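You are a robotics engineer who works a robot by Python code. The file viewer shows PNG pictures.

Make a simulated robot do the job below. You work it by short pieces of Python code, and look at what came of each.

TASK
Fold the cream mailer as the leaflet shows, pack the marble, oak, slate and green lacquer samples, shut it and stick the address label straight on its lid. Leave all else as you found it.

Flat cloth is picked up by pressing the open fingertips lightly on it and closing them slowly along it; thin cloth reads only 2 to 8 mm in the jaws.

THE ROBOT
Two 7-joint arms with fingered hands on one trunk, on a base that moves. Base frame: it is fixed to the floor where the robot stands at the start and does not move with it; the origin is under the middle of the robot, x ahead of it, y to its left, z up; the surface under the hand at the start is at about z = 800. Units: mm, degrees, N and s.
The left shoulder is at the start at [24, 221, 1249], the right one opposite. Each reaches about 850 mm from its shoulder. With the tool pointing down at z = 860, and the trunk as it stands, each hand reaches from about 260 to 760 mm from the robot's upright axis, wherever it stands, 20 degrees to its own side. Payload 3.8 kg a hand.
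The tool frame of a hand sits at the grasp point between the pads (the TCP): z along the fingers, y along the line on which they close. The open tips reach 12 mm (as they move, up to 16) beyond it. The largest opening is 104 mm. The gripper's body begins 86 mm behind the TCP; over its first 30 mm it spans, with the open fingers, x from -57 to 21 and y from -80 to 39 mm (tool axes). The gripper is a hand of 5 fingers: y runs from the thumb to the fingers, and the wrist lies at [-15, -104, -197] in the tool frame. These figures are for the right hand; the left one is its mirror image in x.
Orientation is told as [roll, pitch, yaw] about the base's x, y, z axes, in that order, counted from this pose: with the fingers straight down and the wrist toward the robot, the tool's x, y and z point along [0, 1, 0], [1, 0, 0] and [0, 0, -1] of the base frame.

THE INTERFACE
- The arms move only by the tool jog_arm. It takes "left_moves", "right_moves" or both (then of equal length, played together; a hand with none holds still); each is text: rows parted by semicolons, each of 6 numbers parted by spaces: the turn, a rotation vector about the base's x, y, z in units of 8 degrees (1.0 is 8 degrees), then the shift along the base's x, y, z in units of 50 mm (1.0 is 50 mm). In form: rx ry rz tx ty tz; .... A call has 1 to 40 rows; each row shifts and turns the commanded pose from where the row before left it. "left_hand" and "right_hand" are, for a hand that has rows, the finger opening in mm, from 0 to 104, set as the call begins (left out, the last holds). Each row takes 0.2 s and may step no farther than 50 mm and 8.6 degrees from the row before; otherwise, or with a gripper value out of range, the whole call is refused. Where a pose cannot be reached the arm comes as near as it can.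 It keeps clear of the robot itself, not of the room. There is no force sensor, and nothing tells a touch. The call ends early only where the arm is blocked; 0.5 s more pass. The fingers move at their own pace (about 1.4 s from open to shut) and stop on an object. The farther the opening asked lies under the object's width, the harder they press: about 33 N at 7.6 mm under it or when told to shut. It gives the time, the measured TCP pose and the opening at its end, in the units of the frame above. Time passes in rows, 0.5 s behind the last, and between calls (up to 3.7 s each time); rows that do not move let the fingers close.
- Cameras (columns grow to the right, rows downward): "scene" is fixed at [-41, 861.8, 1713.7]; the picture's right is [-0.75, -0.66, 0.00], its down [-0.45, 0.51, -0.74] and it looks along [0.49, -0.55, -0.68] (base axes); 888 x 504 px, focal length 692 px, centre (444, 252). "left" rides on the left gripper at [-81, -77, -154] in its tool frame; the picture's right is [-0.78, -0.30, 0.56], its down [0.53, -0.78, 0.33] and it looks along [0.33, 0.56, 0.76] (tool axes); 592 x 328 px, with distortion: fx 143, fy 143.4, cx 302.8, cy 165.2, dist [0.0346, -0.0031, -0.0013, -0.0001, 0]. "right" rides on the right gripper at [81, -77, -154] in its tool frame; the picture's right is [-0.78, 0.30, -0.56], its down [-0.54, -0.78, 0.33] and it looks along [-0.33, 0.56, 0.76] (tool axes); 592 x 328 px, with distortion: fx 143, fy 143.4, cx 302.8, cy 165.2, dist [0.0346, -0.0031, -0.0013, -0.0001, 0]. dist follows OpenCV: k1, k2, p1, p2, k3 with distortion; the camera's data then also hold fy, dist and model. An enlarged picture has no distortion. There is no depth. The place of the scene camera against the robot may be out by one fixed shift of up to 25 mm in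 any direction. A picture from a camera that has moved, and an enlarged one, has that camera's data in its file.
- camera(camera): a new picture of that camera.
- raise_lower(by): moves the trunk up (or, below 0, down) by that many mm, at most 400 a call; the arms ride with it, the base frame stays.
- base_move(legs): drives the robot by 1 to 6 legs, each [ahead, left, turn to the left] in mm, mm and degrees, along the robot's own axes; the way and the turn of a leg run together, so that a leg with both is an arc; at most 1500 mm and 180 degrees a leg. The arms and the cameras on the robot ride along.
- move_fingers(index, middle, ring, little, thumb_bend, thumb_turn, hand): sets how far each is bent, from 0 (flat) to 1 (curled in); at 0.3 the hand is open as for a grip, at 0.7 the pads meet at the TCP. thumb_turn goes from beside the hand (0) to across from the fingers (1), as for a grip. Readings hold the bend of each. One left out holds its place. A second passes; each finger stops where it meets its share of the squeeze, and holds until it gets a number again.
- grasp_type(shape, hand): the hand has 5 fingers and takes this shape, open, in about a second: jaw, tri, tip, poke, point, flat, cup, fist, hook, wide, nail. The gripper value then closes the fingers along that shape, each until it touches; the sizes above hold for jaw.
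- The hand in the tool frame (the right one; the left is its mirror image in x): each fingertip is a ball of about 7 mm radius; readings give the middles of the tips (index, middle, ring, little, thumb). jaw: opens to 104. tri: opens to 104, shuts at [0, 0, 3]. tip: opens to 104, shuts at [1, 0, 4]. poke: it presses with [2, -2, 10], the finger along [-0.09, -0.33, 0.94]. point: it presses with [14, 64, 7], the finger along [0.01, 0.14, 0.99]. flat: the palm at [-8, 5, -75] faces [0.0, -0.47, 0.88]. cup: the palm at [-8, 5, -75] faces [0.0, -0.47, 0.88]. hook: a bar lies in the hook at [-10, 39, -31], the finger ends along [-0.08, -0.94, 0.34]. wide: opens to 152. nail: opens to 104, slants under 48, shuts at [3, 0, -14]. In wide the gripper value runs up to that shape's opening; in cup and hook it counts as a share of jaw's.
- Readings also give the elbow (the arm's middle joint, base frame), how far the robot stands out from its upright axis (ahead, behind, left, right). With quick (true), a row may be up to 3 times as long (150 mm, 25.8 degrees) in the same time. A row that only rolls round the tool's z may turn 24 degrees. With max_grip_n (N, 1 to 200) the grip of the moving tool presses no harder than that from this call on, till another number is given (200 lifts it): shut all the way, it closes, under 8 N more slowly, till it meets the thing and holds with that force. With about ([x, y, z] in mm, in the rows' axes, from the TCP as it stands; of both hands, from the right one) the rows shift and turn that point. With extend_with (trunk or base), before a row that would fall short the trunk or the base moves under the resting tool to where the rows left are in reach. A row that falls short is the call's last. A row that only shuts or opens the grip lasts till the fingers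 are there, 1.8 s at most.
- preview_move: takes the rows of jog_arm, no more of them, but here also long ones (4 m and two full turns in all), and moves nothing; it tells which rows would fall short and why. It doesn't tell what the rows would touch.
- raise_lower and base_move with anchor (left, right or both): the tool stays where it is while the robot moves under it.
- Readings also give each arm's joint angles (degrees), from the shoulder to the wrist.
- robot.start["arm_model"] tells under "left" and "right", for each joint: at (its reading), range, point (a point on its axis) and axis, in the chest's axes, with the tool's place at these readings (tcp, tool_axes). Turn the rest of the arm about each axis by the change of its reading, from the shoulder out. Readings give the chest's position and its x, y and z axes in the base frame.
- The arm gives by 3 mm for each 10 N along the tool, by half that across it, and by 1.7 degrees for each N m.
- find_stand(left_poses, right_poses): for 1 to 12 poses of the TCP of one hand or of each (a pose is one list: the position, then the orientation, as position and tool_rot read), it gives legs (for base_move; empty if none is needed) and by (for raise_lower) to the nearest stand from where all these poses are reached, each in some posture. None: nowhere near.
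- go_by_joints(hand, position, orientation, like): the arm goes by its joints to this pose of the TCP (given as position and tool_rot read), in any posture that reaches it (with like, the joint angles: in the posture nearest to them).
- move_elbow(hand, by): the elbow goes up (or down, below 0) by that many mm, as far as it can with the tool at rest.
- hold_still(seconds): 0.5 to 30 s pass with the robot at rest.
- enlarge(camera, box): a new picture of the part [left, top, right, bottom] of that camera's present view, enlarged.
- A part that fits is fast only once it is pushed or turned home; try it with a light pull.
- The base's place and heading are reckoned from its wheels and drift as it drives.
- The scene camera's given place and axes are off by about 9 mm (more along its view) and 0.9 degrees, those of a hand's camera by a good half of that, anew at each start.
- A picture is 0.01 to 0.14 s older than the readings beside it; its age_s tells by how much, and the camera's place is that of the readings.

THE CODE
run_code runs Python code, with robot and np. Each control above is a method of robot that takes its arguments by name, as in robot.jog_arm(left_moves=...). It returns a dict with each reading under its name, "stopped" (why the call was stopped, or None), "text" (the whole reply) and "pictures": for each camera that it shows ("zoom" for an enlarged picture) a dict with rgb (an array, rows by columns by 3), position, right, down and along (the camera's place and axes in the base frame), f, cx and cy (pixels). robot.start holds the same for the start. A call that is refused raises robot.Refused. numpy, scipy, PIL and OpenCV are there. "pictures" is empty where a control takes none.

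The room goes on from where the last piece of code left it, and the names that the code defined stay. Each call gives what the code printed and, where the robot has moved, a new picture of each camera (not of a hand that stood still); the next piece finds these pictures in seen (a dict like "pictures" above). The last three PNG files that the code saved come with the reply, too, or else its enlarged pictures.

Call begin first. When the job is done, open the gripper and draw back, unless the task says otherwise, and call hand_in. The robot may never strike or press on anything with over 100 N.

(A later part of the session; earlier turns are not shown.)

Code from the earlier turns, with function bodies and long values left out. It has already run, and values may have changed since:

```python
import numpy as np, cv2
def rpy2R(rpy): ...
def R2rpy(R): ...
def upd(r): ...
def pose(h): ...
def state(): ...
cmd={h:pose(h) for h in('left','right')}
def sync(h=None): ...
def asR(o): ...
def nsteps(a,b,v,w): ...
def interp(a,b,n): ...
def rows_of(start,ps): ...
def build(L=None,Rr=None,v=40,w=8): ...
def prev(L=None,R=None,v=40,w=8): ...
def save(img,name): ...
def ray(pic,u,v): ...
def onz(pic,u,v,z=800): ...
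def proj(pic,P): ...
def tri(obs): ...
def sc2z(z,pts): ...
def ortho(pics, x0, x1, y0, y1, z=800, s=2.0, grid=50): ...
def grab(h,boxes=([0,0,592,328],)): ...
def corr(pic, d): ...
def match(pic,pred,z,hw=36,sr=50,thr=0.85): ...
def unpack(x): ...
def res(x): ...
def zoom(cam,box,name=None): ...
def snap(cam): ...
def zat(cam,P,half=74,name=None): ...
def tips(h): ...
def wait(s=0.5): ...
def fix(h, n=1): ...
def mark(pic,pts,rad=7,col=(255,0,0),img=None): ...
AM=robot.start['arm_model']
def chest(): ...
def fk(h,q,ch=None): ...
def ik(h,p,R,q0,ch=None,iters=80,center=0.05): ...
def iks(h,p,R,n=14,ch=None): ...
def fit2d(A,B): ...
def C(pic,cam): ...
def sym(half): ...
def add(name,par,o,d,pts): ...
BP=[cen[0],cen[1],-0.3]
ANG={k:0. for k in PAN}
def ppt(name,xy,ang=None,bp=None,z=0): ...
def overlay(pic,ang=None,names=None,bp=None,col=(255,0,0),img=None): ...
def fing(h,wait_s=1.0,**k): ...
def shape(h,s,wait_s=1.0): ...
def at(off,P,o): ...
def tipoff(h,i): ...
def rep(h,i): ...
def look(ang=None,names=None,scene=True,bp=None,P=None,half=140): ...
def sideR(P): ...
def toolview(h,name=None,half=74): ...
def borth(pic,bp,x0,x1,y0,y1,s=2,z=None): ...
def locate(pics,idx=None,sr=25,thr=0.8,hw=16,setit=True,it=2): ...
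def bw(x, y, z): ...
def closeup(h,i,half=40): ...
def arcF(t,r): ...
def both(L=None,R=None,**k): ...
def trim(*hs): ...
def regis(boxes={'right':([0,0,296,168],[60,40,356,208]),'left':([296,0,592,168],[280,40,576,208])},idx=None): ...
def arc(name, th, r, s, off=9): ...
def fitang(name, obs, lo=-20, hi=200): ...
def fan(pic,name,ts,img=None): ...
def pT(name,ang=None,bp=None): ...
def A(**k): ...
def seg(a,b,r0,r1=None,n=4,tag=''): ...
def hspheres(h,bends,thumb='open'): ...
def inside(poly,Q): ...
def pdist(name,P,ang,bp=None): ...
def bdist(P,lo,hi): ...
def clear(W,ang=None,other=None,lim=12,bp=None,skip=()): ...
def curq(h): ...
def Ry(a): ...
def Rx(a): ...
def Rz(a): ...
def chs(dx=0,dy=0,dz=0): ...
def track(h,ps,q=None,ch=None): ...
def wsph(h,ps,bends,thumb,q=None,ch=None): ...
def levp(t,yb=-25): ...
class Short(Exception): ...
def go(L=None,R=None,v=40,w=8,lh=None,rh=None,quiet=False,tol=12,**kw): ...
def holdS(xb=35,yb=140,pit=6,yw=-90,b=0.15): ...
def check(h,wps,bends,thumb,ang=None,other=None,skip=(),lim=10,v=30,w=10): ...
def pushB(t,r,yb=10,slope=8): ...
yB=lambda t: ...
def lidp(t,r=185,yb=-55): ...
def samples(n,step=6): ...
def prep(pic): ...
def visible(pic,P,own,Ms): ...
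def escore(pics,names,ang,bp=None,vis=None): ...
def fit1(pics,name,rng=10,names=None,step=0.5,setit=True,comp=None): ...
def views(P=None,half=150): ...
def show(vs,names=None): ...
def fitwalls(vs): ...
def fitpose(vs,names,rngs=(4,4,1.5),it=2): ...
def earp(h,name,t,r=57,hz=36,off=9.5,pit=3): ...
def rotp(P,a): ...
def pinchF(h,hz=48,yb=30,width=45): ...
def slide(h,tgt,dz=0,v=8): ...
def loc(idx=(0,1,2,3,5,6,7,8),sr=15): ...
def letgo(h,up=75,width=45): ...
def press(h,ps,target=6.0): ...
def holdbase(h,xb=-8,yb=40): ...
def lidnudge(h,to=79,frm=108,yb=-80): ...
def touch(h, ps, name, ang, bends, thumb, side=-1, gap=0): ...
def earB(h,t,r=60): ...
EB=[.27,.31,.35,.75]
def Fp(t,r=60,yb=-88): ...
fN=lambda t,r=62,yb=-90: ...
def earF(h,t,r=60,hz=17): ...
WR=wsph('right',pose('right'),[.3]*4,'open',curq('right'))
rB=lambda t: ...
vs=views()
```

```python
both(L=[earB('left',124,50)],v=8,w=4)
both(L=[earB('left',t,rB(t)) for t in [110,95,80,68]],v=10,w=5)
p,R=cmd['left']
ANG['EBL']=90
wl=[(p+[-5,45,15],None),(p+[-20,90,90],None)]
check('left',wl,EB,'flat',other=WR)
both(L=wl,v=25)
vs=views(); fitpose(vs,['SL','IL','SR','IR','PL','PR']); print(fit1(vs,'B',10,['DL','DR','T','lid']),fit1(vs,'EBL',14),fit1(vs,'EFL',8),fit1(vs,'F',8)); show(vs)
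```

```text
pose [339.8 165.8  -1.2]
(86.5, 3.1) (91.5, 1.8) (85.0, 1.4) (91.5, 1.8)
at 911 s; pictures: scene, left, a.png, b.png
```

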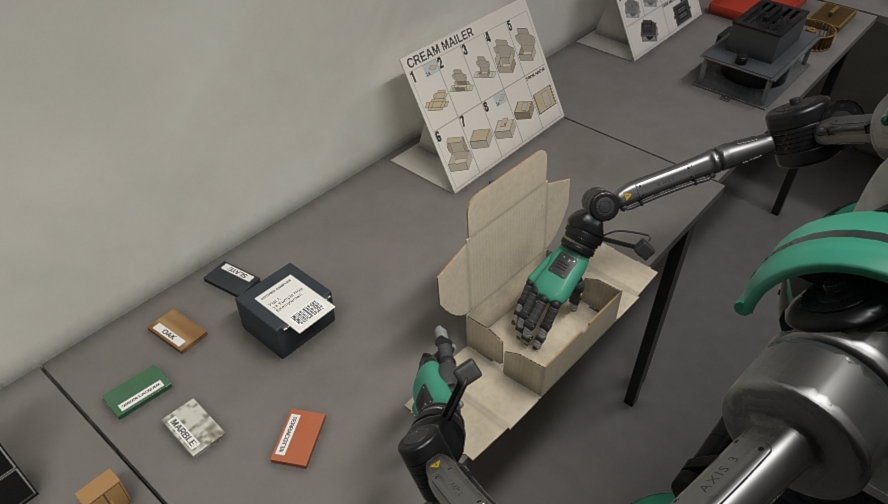

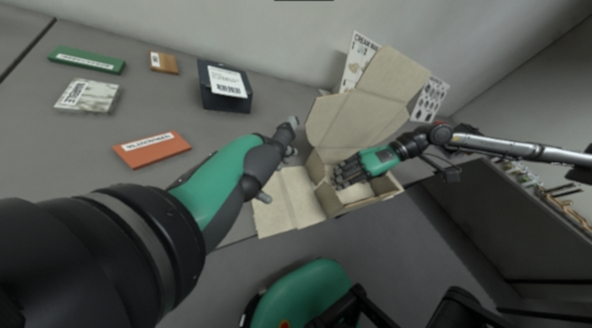

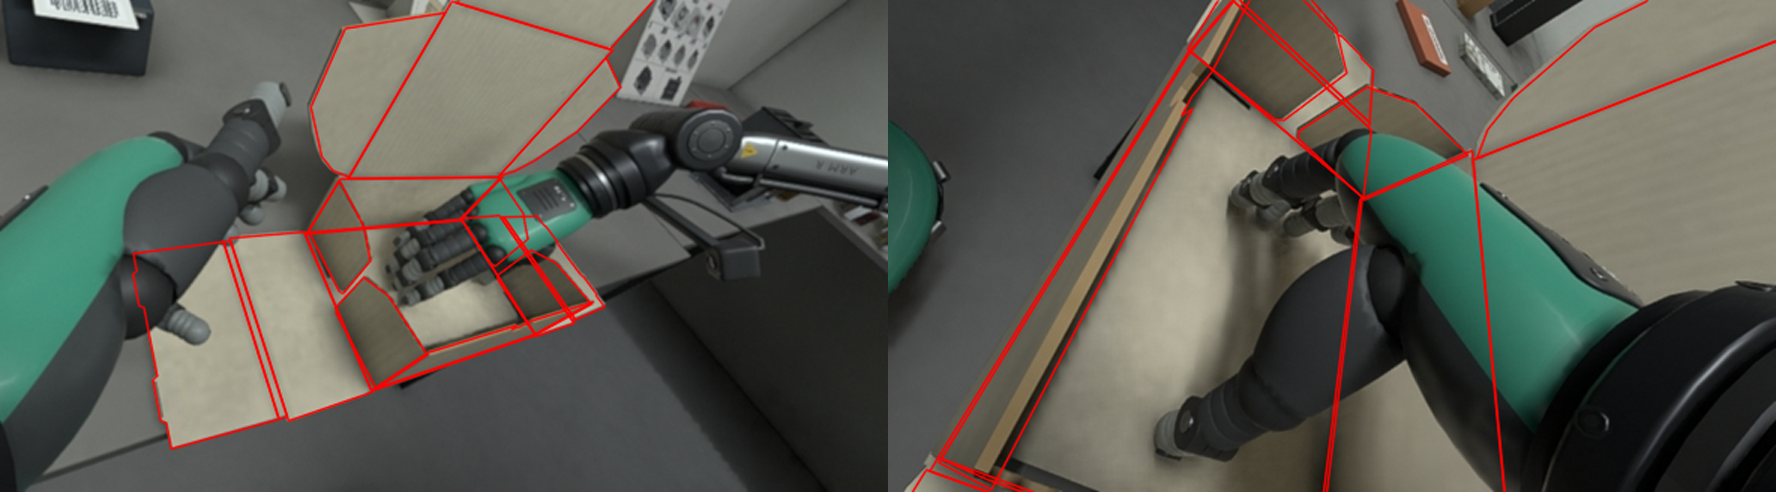

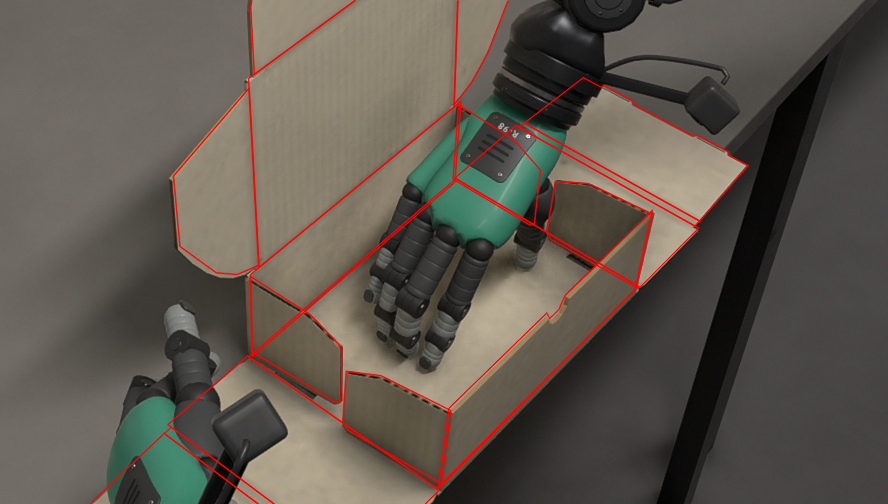

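```python
shape('left','jaw',1.5)
fNL=lambda t,r=62,yb=82: at([0,-59.5,2],arc('F',t,r,yb,-9.5),[0,-30,BP[2]-12])
wl=[(fNL(106)[0]+[0,0,60],fNL(106)[1]),fNL(106),fNL(92),fNL(81)]
check('left',wl,[.3]*4,'open',other=WR)
prev(L=wl); state()
```

```text
   9 / 11 [327.3 237.6 894.9] F:thb -1
   10 / 11 [315.3 237.8 896.2] F:thbT -8
every row is in reach
left fingertips at the last pose, as now bent (base frame): [[364.0, 220.0, 922.0], [370.0, 236.0, 922.0], [372.0, 253.0, 925.0], [364.0, 270.0, 941.0], [266.0, 249.0, 866.0]]
left [299.4, 398.8, 943.3] [-58.5, 3.7, -6.4] w 96.5 jaw J [52.3, 84.5, -91.1, 104.9, -2.8, 27.2, 132.9] el [-18.7, 671.5, 1246.2]
right [331.2, 145.9, 811.9] [-0.2, -1.8, 88.9] w 94.8 jaw J [53.0, 33.3, -83.4, 83.1, -88.6, 43.5, 125.6] el [135.6, -194.2, 1123.7]
t 915.5 base [-80.5, 163.4, -0.4] chest [-105.7, 163.8, 1283.5] stopped None
at 917 s; pictures: scene, left
```

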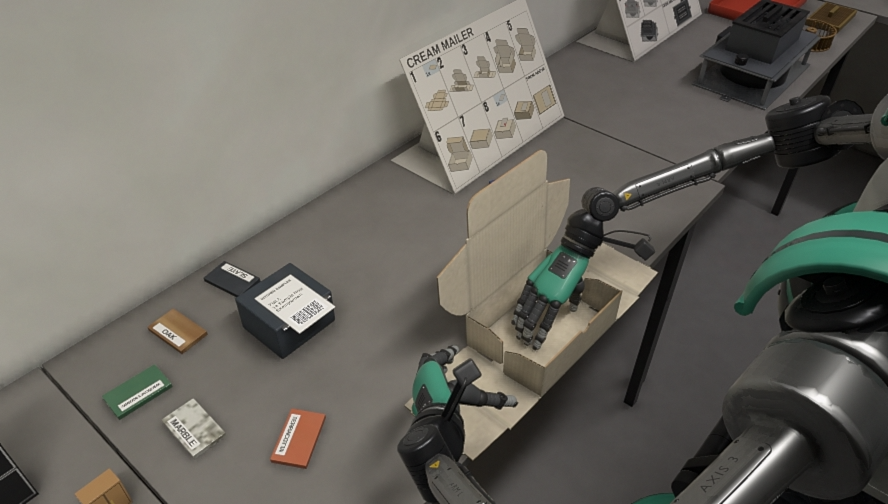

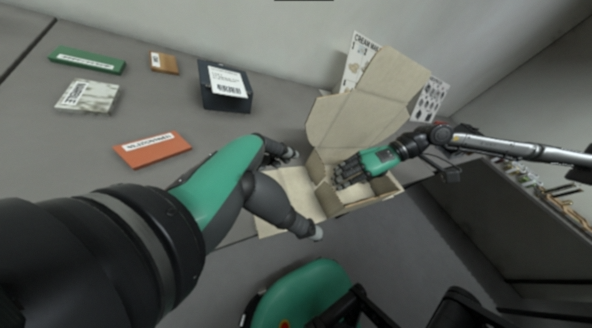

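```python
both(L=wl[:2],v=25); trim('left')
both(L=[fNL(92),fNL(81.5)],v=6); rep('left',4)
both(L=[fNL(100)],v=10); both(L=[(fNL(100)[0]+[0,0,50],None)],v=25)
ANG['F']=87
vs=views(); print(fit1(vs,'F',8,['F','EFL','EFR']),fit1(vs,'EFL',8),fit1(vs,'EBL',8)); show(vs); state()
```

```text
left tip [268.2 251.  863.2] tcp err [ 0.8  2.4 -1.5] rot [0.0, -30.0, -12.9] off [-0.3, -58.8, 2.4] [0.31, 0.3, 0.3, 0.31, 0.35, 0.97]
(84.5, 1.5) (86.0, 1.8) (92.0, 1.3)
left [337.4, 237.8, 942.4] [0.0, -29.9, -12.8] w 100.6 jaw J [67.7, 51.5, -111.5, 128.2, -20.8, -68.2, 103.1] el [117.1, 595.7, 1189.6]
right [331.0, 146.0, 811.7] [0.0, -1.7, 88.8] w 94.8 jaw J [53.1, 33.3, -83.5, 83.3, -88.8, 43.6, 126.0] el [140.2, -193.2, 1122.0]
t 926.6 base [-80.5, 163.4, -0.4] chest [-105.5, 163.2, 1283.2] stopped None
at 928 s; pictures: scene, left, a.png, b.png
```

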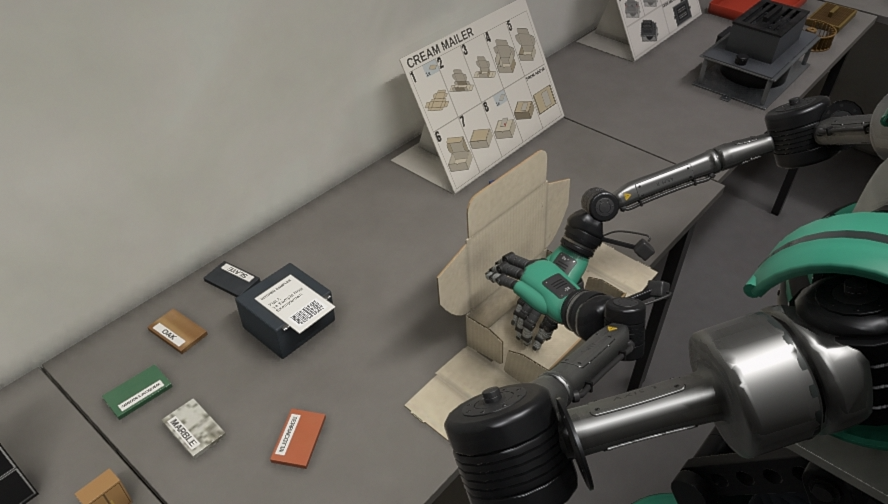

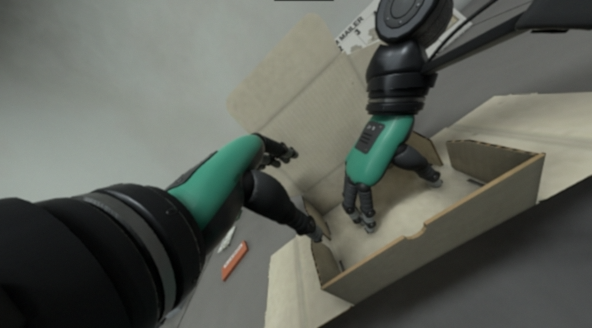

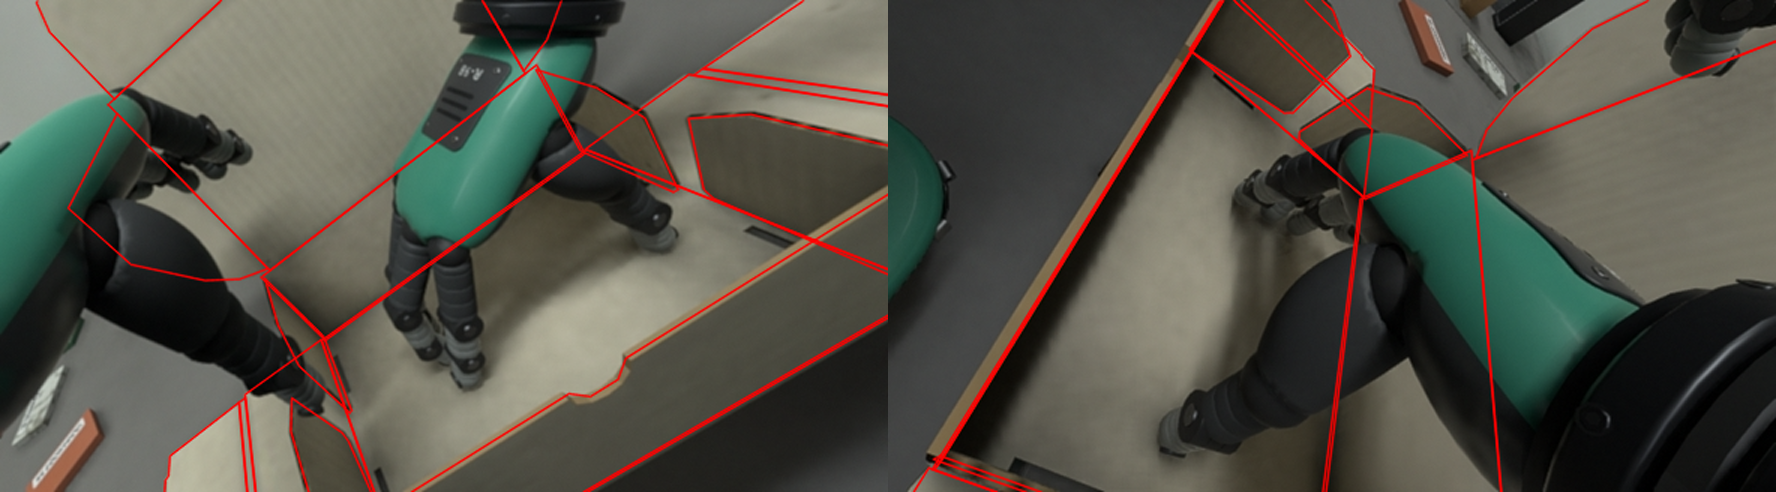

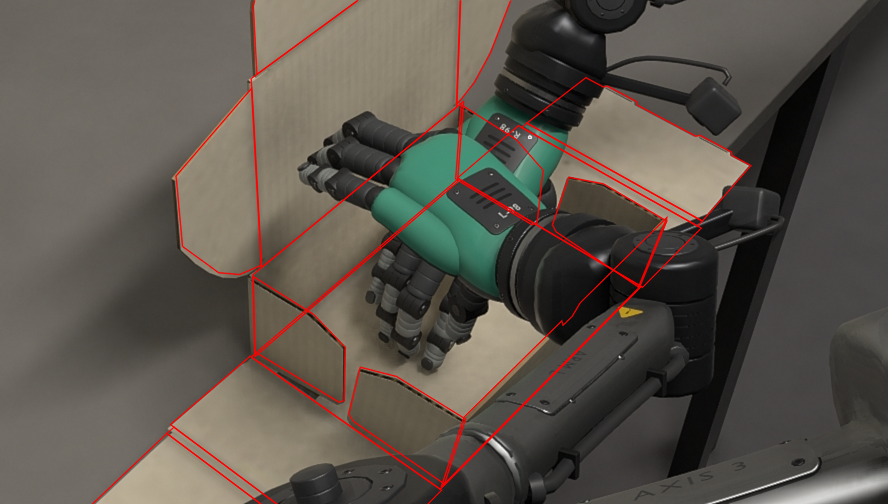

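```python
TO=np.array([0,-59.5,2.])
def liftS(h,t,dz=0,dx=0):
    s=1 if h=='left' else -1;nm='SL' if s>0 else 'SR'
    r=np.interp(t,[15,50],[62,128]); xb=np.interp(t,[10,25,50],[-69,-60,-52])
    pit=np.interp(t,[0,60],[-75,-65]); yaw=np.interp(t,[0,60],[35,50])
    P=arc(nm,t,r,xb,10)+[dx,0,dz]
    return at(TO,P,[0,pit,-s*yaw+BP[2]])
WR=wsph('right',pose('right'),[.3]*4,'open',curq('right'))
tsS=[0,8,16,25,37,50,65,80,92]
for t in tsS:
    ps=liftS('left',t); print(t,ps[0],ps[0]+ps[1]@TO,clear(wsph('left',ps,[.3]*4,'open'),A(SL=t),WR,lim=9))
p,R=cmd['left']
wl=[(p+[-20,120,20],None),liftS('left',0,dz=60,dx=-45),liftS('left',0,dz=-12,dx=-40),liftS('left',0,dz=-12)]
check('left',wl,[.3]*4,'open',other=WR)
for q,e,m in track('left',build(wl+[liftS('left',t) for t in tsS],None,30,10)['left'])[::3]: print(q,round(e),round(m))
prev(L=wl+[liftS('left',t) for t in tsS])
```

```text
0 [285.2 333.7 850.8] [274.3 341.7 792.8] SL:thb -7, PL:thb 0, IL:thb 5, table:thbT 4
8 [286.  333.2 859.2] [274.3 342.3 801.5] SL:thb -6, PL:thb -1, IL:thb 3, table:thbT 4
16 [290.3 333.1 868.1] [277.9 343.5 810.8] SL:thb -6, PL:thb -4, IL:thb -2, table:thbT 5
25 [296.6 344.7 884.7] [283.6 356.6 827.8] SL:thbT 1, PL:thb -1, IL:thb -8
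37 [301.4 353.5 913.1] [287.7 367.5 856.9] IL:thb -6
50 [306.2 352.2 949.5] [291.9 368.5 894.1] IL:thb -2
65 [305.9 323.4 968.8] [291.3 341.6 914. ] IL:thbT -0
80 [305.3 292.3 981.1] [290.7 310.4 926.3] IL:thbT -0
92 [304.8 265.7 984.8] [290.2 283.9 930. ] IL:thbT -0
   15 / 16 [285.2 333.7 838.8] SL:thb 2, PL:thb 5, IL:thb 7, table:thbT 4 IK e=0 m=3 [  29.9   48.1 -102.5   73.  -115.3  -85.9  169. ]
[ 52.2  59.5 -95.9 130.9 -24.1 -61.9  95.4] 0 13
[ 31.7  75.7 -74.7 135.9 -27.2 -49.   95. ] 0 8
[ 11.2  80.  -67.8 129.1 -74.9 -45.8 130.8] 0 15
[  15.8   69.2  -83.6  107.  -115.6  -68.3  158.3] 0 14
[  25.7   55.3 -100.2   84.8 -118.6  -85.1  163.7] 0 8
[  29.9   48.1 -102.5   73.  -115.3  -85.9  169. ] 0 3
[  36.1   54.9 -105.7   82.7 -116.7  -79.9  169.9] 0 2
[  53.9   63.6 -119.8   92.1 -116.9  -75.3  172. ] 11 0
[  71.6   68.6 -131.4  102.6 -117.8  -67.3  172. ] 20 0
[  65.7   69.9 -120.3  109.9 -117.8  -57.5  172. ] 7 0
every row is in reach
left fingertips at the last pose, as now bent (base frame): [[318.0, 243.0, 1034.0], [332.0, 253.0, 1036.0], [343.0, 266.0, 1037.0], [344.0, 290.0, 1043.0], [290.0, 287.0, 929.0]]
at 930 s; pictures: scene
```

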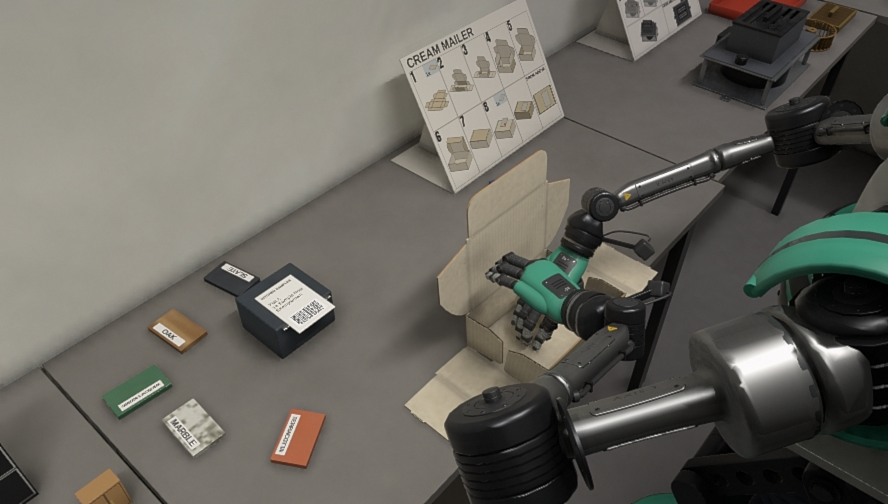

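```python
print(AM['left']['range'])
for pit,yaw in [(-75,35),(-60,20),(-60,40),(-50,20),(-50,40)]:
    ps=at(TO,[274,342,790],[0,pit,-yaw])
    print(pit,yaw,[(np.round(q).astype(int).tolist(),round(m)) for q,m,_ in iks('left',*ps)[:3]])
def rollp(h,sg,ph,ht=32,rI=58,xb=-8,pmin=-62,pmax=-3):
    s=1 if h=='left' else -1;L='L' if s>0 else 'R'
    a=A(**{'S'+L:sg,'P'+L:ph/2,'I'+L:ph/2})
    Fq=ppt('I'+L,[xb,s*(194.5+rI)],a,z=-9)[0]; Tq=ppt('S'+L,[xb,s*(112.5+ht)],a,z=-10)[0]
    d=(Fq-Tq)@Rz(BP[2]); pit=-np.degrees(np.arctan2(d[2],-s*d[1])); dist=np.linalg.norm(d)
    w=min(104,dist-14)
    if pit<pmin: pit=pmin; w=min(104,max(w,96))
    if pit>pmax: pit=pmax; w=abs(d[1])-14
    return at([0,w/2+7,3+4*np.sin(np.pi*np.clip(w/104,0,1))],Fq,[0,pit,-s*90+BP[2]]),w,a
for sg,ph in [(50,0),(70,10),(90,30),(90,45),(90,60),(90,90),(90,120),(90,140),(90,160),(90,175)]:
    ps,w_,a=rollp('left',sg,ph); print(sg,ph,ps[0],R2rpy(ps[1]),round(w_),[(np.round(q).astype(int).tolist(),round(m)) for q,m,_ in iks('left',*ps,n=8)[:2]])
```

```text
[[-66.0, 170.0], [-23.0, 147.0], [-147.0, 147.0], [2.0, 144.0], [-164.0, 164.0], [-115.0, 115.0], [-172.0, 172.0]]
-75 35 [([-18, 23, -12, 77, -8, 64, 24], 46), ([-1, 45, -54, 77, 36, 70, -1], 45), ([-15, -9, 26, 77, 124, -80, -130], 14)]
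-60 20 [([-12, 46, -43, 95, 56, 48, -24], 49), ([-24, 33, -23, 95, 30, 39, -9], 42), ([-28, 18, -9, 95, -3, 35, 13], 38)]
-60 40 [([3, 55, -59, 89, 41, 51, -1], 55), ([-19, 34, -18, 89, -7, 44, 29], 47), ([-19, -2, 18, 89, 114, -64, -118], 21)]
-50 20 [([-17, 46, -36, 102, 64, 33, -33], 42), ([-29, 21, -10, 102, -4, 19, 16], 37), ([9, 58, -70, 102, -94, -50, 140], 32)]
-50 40 [([-18, 42, -23, 96, -2, 29, 29], 48), ([4, 59, -57, 96, 46, 37, -5], 48), ([-22, 3, 12, 96, 106, -53, -108], 26)]
50 0 [336.6 403.9 857.2] [  0.  -62.  -91.2] 96 []
70 10 [335.6 353.2 888.1] [  0.  -62.  -91.2] 96 [([37, 36, -57, 37, -19, 99, 56], 16), ([59, 36, -120, 37, -151, -100, -140], 13)]
90 30 [334.2 284.  891.1] [  0.  -62.  -91.2] 96 [([45, 39, -82, 51, 0, 85, 49], 30), ([33, 35, -54, 51, -22, 87, 58], 28)]
90 45 [333.9 270.  883.3] [  0.  -62.  -91.2] 96 [([45, 37, -83, 50, 0, 84, 48], 31), ([33, 33, -55, 50, -22, 86, 57], 29)]
90 60 [333.7 262.1 879. ] [  0.  -55.5 -91.2] 89 [([47, 41, -84, 58, -3, 75, 50], 40), ([31, 36, -52, 58, -29, 79, 61], 36)]
90 90 [333.6 255.3 866.5] [  0.  -38.1 -91.2] 77 [([52, 47, -87, 73, -17, 57, 61], 58), ([18, 28, -23, 73, 109, -77, -97], 38)]
90 120 [333.6 255.4 852.6] [  0.  -19.7 -91.2] 59 [([59, 49, -92, 83, -40, 44, 83], 55), ([25, 37, -40, 83, 100, -65, -82], 50)]
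90 140 [333.7 259.  843.9] [  0.   -6.3 -91.2] 45 [([64, 47, -95, 88, -63, 41, 106], 52), ([30, 38, -46, 88, 86, -65, -69], 50)]
90 160 [333.8 266.4 831.6] [  0.   -3.  -91.2] 29 [([63, 46, -95, 87, -68, 42, 109], 52), ([30, 37, -46, 87, 82, -65, -67], 50)]
90 175 [333.9 273.4 824.4] [  0.   -3.  -91.2] 15 [([62, 46, -95, 86, -67, 42, 107], 52), ([29, 37, -46, 86, 82, -65, -69], 50)]
at 930 s; pictures: none, as the robot has not moved
```

```python
p,R=cmd['left']
both(L=[(p+[-20,120,30],None),([250,500,1010],[0,-50,-35])],v=35)
print(np.round(curq('left')))
ps=([250,500,1000],[0,-55,-38]); print([(np.round(q).astype(int).tolist(),round(m)) for q,m,_ in iks('left',ps[0],asR(ps[1]))[:4]])
def liftS(h,t,dz=0,dx=0):
    s=1 if h=='left' else -1;nm='SL' if s>0 else 'SR'
    r=np.interp(t,[15,50],[58,128]); xb=np.interp(t,[10,25,50],[-69,-62,-52])
    pit=np.interp(t,[0,60],[-68,-58]); yaw=np.interp(t,[0,60],[25,55])
    P=arc(nm,t,r,xb,10)+[dx,0,dz]
    return at(TO,P,[0,pit,-s*yaw+BP[2]])
for t in tsS:
    ps=liftS('left',t); print(t,ps[0],ps[0]+ps[1]@TO,clear(wsph('left',ps,[.3]*4,'open'),A(SL=t),WR,lim=9))
state()
```

```text
[-57.  40.  36. 118. -25.  42.  72.]
[([44, 102, -100, 112, 50, 61, 13], 32), ([-36, 20, 37, 112, -51, 62, 88], 30), ([-23, 6, 46, 112, 112, -77, -83], 29), ([16, 102, -77, 112, -125, -65, -171], 1)]
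0 [292.6 328.7 848.7] [274.2 337.7 792.8] SL:thb -8, PL:thb 5, table:thbT 4
8 [293.  327.5 856.4] [274.2 338.4 801. ] SL:thb -7, PL:thb 4, IL:thb 8, table:thbT 4
16 [296.1 326.9 864.6] [277.1 339.8 809.7] SL:thb -7, PL:thb -2, IL:thb 2, table:thbT 5
25 [300.6 338.8 880.9] [281.6 354.  826.6] SL:thbT -0, PL:thb -4, IL:thb -8
37 [305.3 347.8 909.4] [286.6 366.3 856. ] IL:thb -8
50 [309.6 346.5 946.4] [291.9 368.5 894.1] IL:thb -5
65 [307.9 316.8 965.5] [291.3 341.6 914. ] IL:thbT -0
80 [307.3 285.7 977.8] [290.7 310.4 926.3] IL:thbT -0
92 [306.8 259.1 981.6] [290.2 283.9 930. ] IL:thbT -0
left [247.5, 504.4, 1008.6] [-0.4, -50.0, -34.8] w 100.6 jaw J [-56.8, 40.5, 36.4, 117.7, -25.1, 41.6, 72.4] el [-230.2, 586.5, 1154.4]
right [331.2, 146.0, 811.9] [-0.2, -1.8, 88.9] w 94.1 jaw J [53.0, 33.3, -83.4, 83.1, -88.6, 43.5, 125.6] el [136.5, -194.2, 1123.1]
t 936.1 base [-80.5, 163.4, -0.4] chest [-106.6, 162.1, 1285.3] stopped None
at 936 s; pictures: scene, left
```

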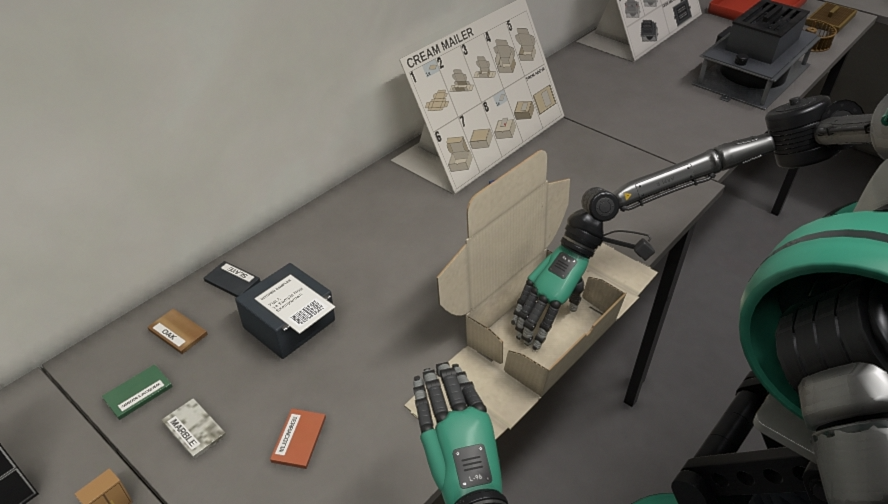

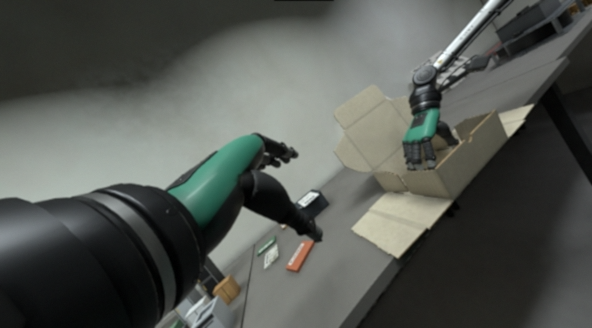

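```python
wl=[liftS('left',0,dz=70,dx=-50),liftS('left',0,dz=-24,dx=-35)]
check('left',wl+[liftS('left',0,dz=-24)],[.3]*4,'open',other=WR)
for q,e,m in track('left',build(wl+[liftS('left',t) for t in tsS],None,30,10)['left'])[::4]: print(q,round(e),round(m))
both(L=wl,v=30); trim('left'); rep('left',4)
z=zat('left',bw(-70,170,795),half=90); z2=zat('scene',bw(-70,190,795),half=110)
def ov2(z):
    im=overlay(z,None,['SL','PL','IL','base','F'])
    for zz,c in ((800.5,(0,255,0)),):
        pts=proj(z,np.array([[286,y,zz] for y in (150,250,350,450,520)]))
        for a,b in zip(pts[:-1],pts[1:]): cv2.line(im,tuple(int(v) for v in a[:2]),tuple(int(v) for v in b[:2]),c,1)
    return im
save(cv2.resize(ov2(z),None,fx=2,fy=2,interpolation=cv2.INTER_CUBIC),'a.png'); save(ov2(z2),'b.png')
```

```text
12 / 13 [292.6 328.7 824.7] SL:thb 9, table:thbT 4
[-47.6  27.8  31.8 119.2 -40.7  44.5  78.8] 0 18
[-41.3   4.4  17.6 115.7 -46.9  48.9  60.2] 0 25
[-35.   10.4   1.1  96.9 -22.3  51.1  29. ] 0 31
[-24.7  18.3  -8.3  87.   -8.3  49.6  20. ] 0 41
[-21.2  40.9 -14.8  95.4  -3.2  44.3  32.1] 0 45
[-14.2  58.7 -21.3 104.3   1.5  40.6  40.8] 0 40
[ -5.7  58.  -30.8 112.6   2.   28.9  39.4] 0 31
left tip [237.2 339.5 767.9] tcp err [-0.3  1.3 -0.8] rot [-0.2, -67.8, -25.9] off [-0.2, -60.2, 0.6] [0.31, 0.3, 0.3, 0.31, 0.32, 0.97]
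at 942 s; pictures: scene, left, a.png, b.png
```

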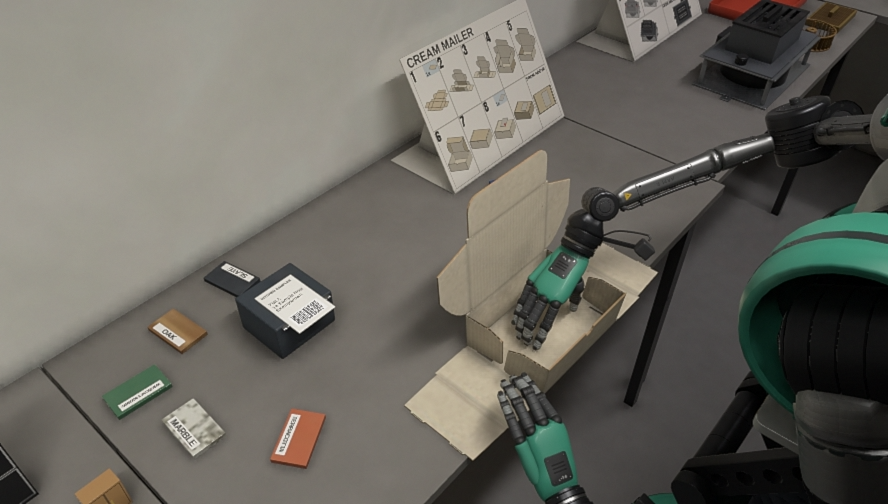

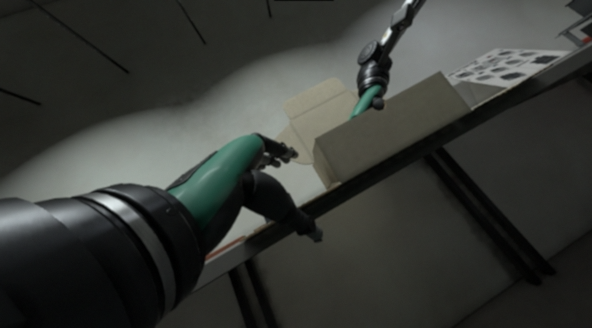

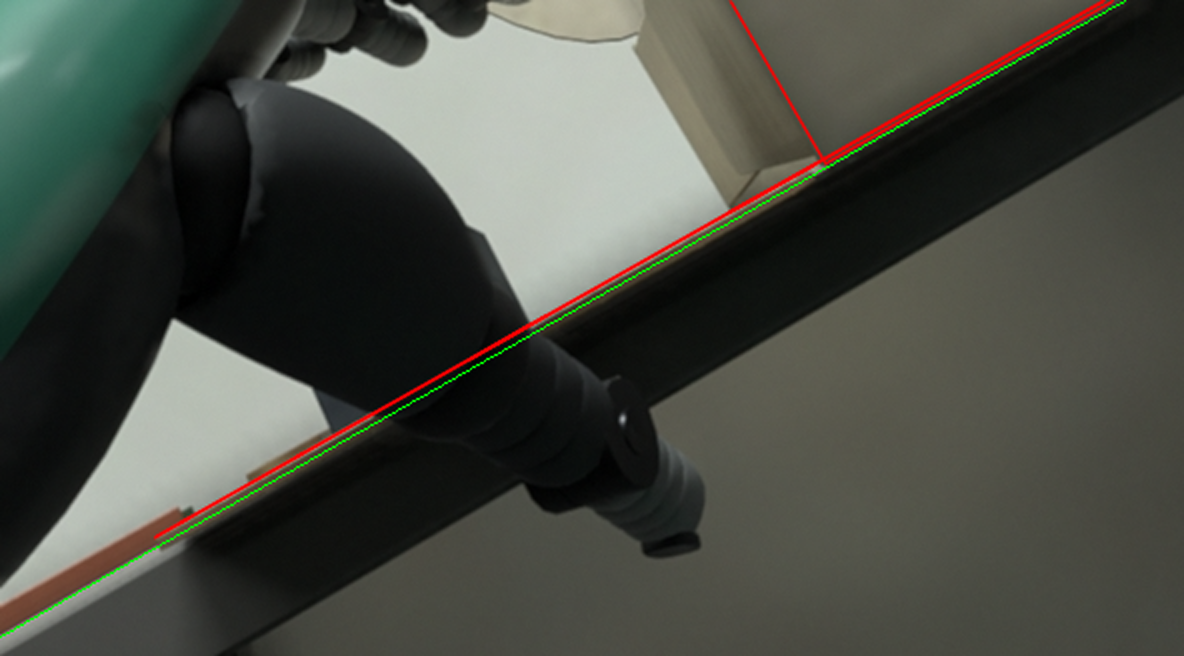

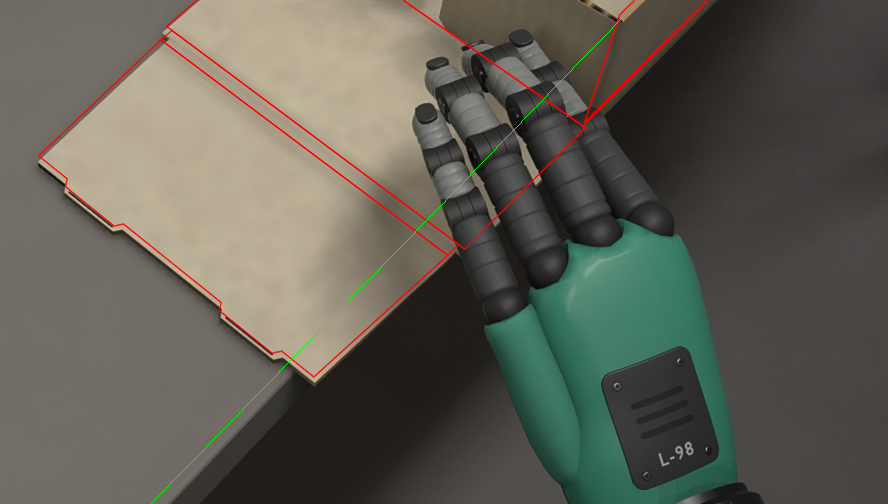

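```python
both(L=[liftS('left',0,dz=-24,dx=-2)],v=12); trim('left'); rep('left',4)
both(L=[liftS('left',0,dz=-10,dx=-2),liftS('left',8,dz=-6,dx=-2),liftS('left',18,dz=-5,dx=-1)],v=7); rep('left',4)
ANG['SL']=19
vs=views(bw(0,110,850),150); print(fit1(vs,'SL',14,['SL','PL','IL'])); show(vs)
```

```text
left tip [269.9 338.  767.8] tcp err [-0.7 -0.2 -0.9] rot [-0.1, -67.8, -25.9] off [-0.2, -60.2, 0.6] [0.31, 0.3, 0.3, 0.31, 0.32, 0.97]
left tip [273.8 345.2 805.9] tcp err [-2.  2. -1.] rot [0.1, -65.0, -35.2] off [-0.8, -61.0, 1.5] [0.31, 0.3, 0.3, 0.31, 0.07, 0.97]
(17.5, 1.3)
at 949 s; pictures: scene, left, a.png, b.png
```

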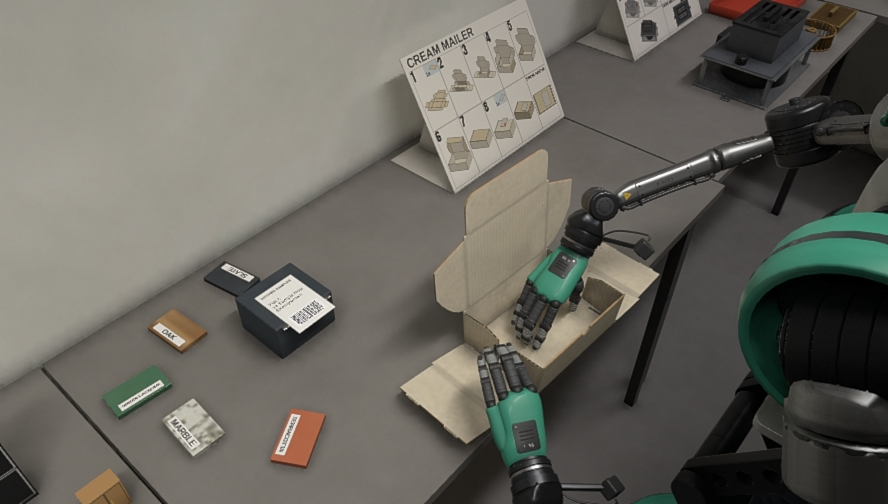

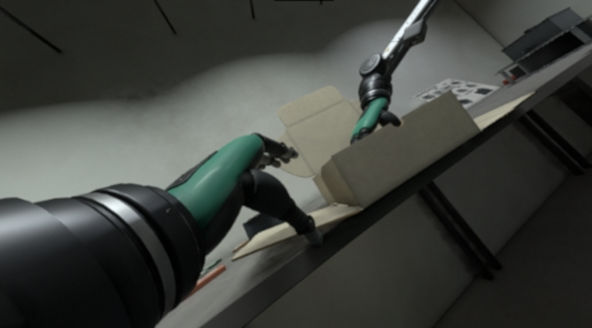

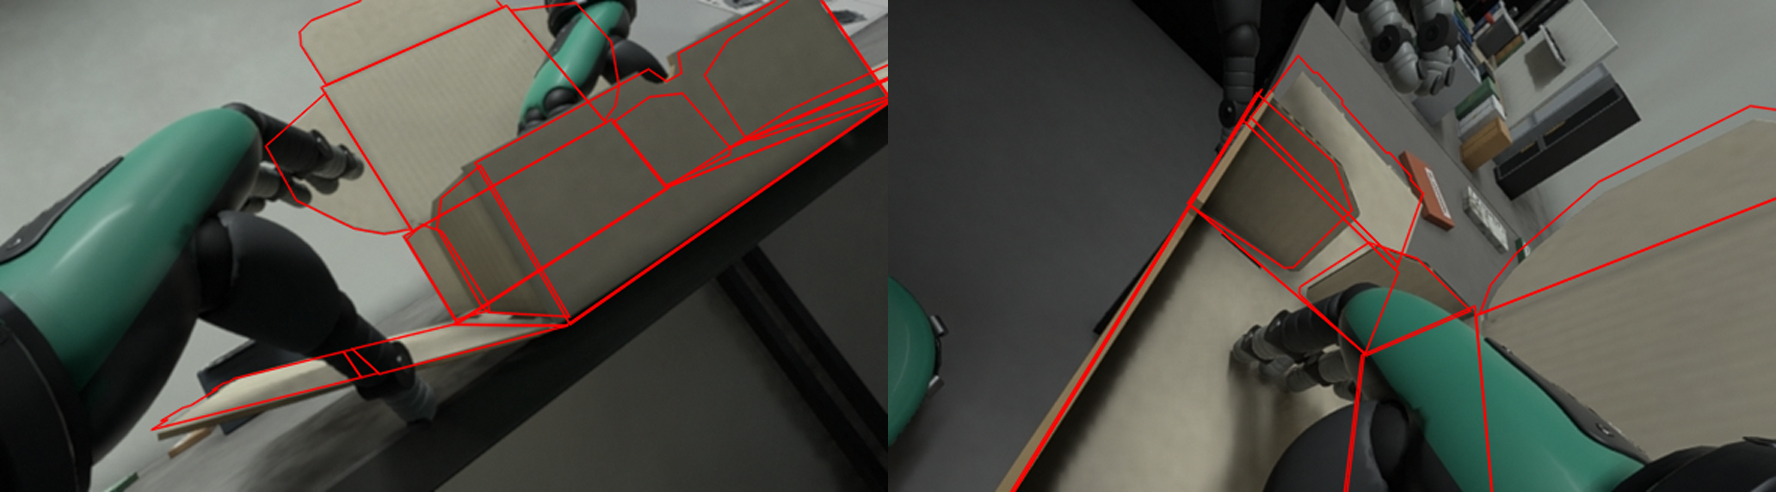

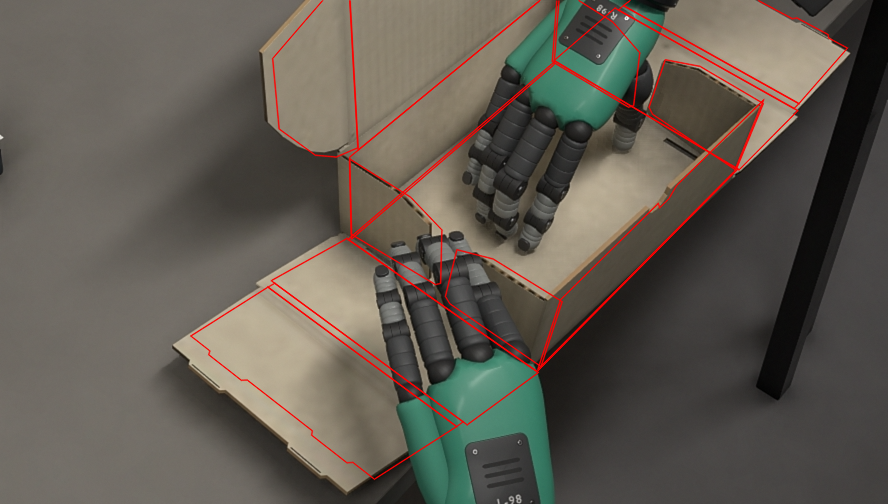

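```python
vs2=vs+[zat('scene',bw(10,0,860),half=230)]
fitpose(vs2,['SR','IR','PR','B','F','lid','DL','DR','EFR','EBL'],rngs=(8,8,3),it=3)
print(fit1(vs2,'SL',14,['SL','PL','IL']),fit1(vs2,'F',6,['F']),fit1(vs2,'B',6,['DL','DR','T','lid'])); show(vs)
```

```text
pose [342.3 168.3  -2.7]
(12.5, 1.8) (84.5, 1.9) (86.5, 2.5)
at 951 s; pictures: a.png, b.png
```

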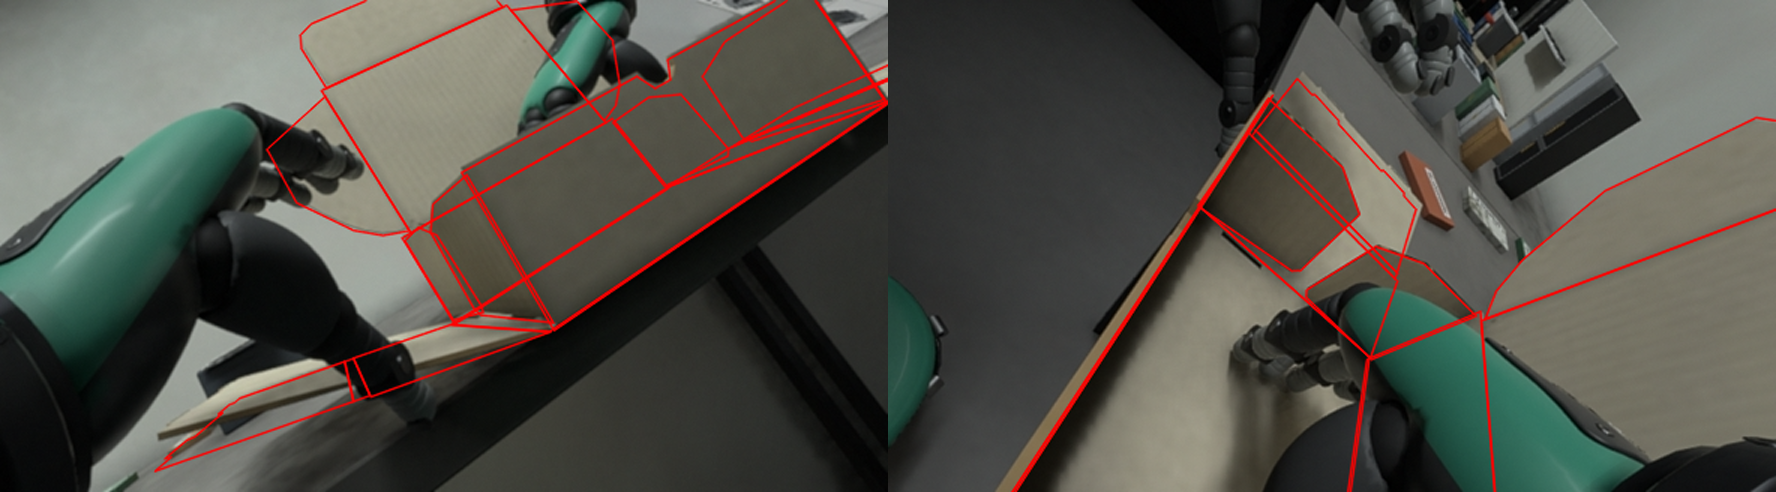

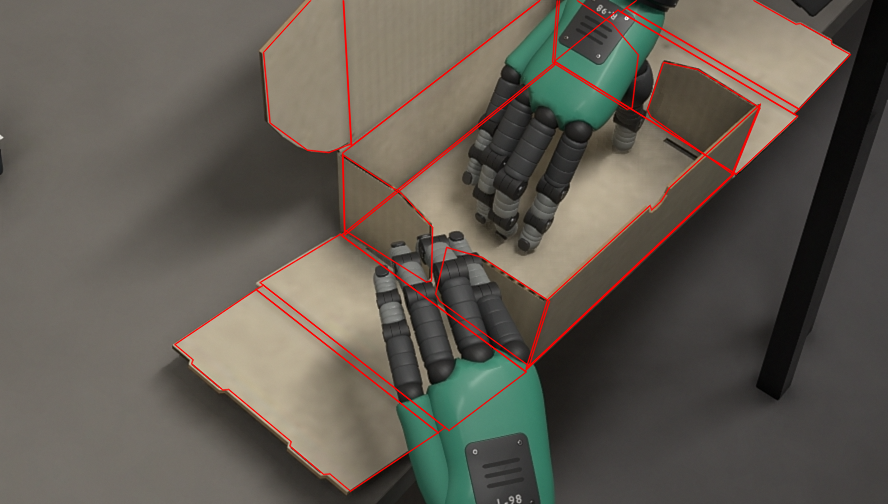

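```python
T0=tips('left')[4]; TO=np.array([0,-60.5,1.5])
Tc=cmd['left'][0]+cmd['left'][1]@TO; print(T0,Tc)
wl=[at(TO,Tc+[1.5,0,0],[0,-80,-28]),at(TO,Tc+[3,0,1.5],[0,-100,-22]),at(TO,Tc+[6,0,6],[0,-102,-22]),at(TO,Tc+[15,0,9],[0,-102,-22])]
check('left',wl,[.3]*4,'open',other=WR,ang=A(SL=20),lim=5)
for q,e,m in track('left',build(wl,None,30,10)['left']): print(q,round(e),round(m))
prev(L=wl)
```

```text
[273.8 345.2 805.9] [276.4 343.8 807.3]
   0 / 7 [291.  334.7 865. ] SL:thb 1, table:thbT 3
   1 / 7 [285.8 339.5 867.2] SL:thb 2, table:thbT 3
   2 / 7 [280.  342.4 867.5] SL:thb 3, table:thbT 3
   3 / 7 [274.1 345.3 867.8] SL:thb 4, table:thbT 3
   4 / 7 [268.2 348.3 868.1] SL:thbT 3, table:thbT 4
   5 / 7 [269.3 349.  872.2] SL:thbT -1
   6 / 7 [278.3 349.  875.2] SL:thb -4, PL:thb 1
[-23.   19.4  -6.4  85.3 -12.7  56.5  26.7] 0 42
[-20.8  16.6  -7.3  78.8  -7.5  66.1  20.7] 0 40
[-17.5  15.6  -9.6  71.4  -3.2  75.7  16.2] 0 39
[-13.2  14.4 -12.2  63.2   0.6  85.7  12.8] 0 29
[ -8.2  12.6 -14.4  53.7   3.4  96.2  10.6] 0 19
[ -6.6  12.8 -16.   51.9   5.   98.6  10.1] 0 16
[ -5.5  13.4 -17.1  51.9   6.1  97.8   9.9] 0 17
every row is in reach
left fingertips at the last pose, as now bent (base frame): [[266.0, 347.0, 932.0], [273.0, 363.0, 934.0], [276.0, 380.0, 933.0], [265.0, 401.0, 927.0], [288.0, 346.0, 811.0]]
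at 953 s; pictures: scene
```

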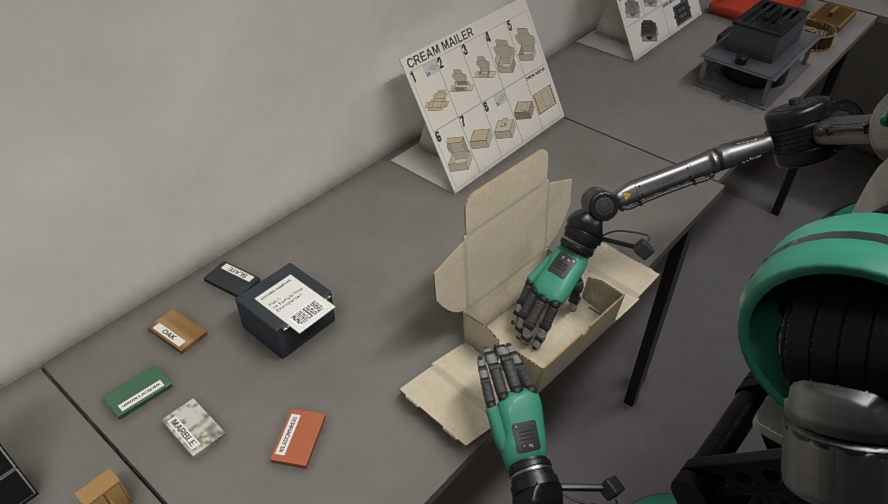

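```python
wl=[at(TO,Tc+[1.5,0,2],[0,-80,-26]),at(TO,Tc+[5,0,6],[0,-100,-18]),at(TO,Tc+[13,0,9],[0,-102,-18])]
both(L=wl,v=6,w=3); rep('left',4)
ANG['SL']=22
vs=views(bw(0,110,850),150); vs2=vs+[zat('scene',bw(10,0,860),half=230)]
fitpose(vs2,['SR','IR','PR','B','F','lid','DL','DR','EFR','EBL'],rngs=(6,6,2),it=2)
print(fit1(vs,'SL',14,['SL','PL','IL'])); show(vs)
```

```text
left tip [285.9 346.7 809.4] tcp err [-1.1  1.4 -0.4] rot [-179.0, -78.2, 161.1] off [0.9, -66.3, -2.3] [0.31, 0.3, 0.3, 0.31, 0.09, 0.97]
pose [346.8 167.2  -5.4]
(15.0, 2.9)
at 960 s; pictures: scene, left, a.png, b.png
```

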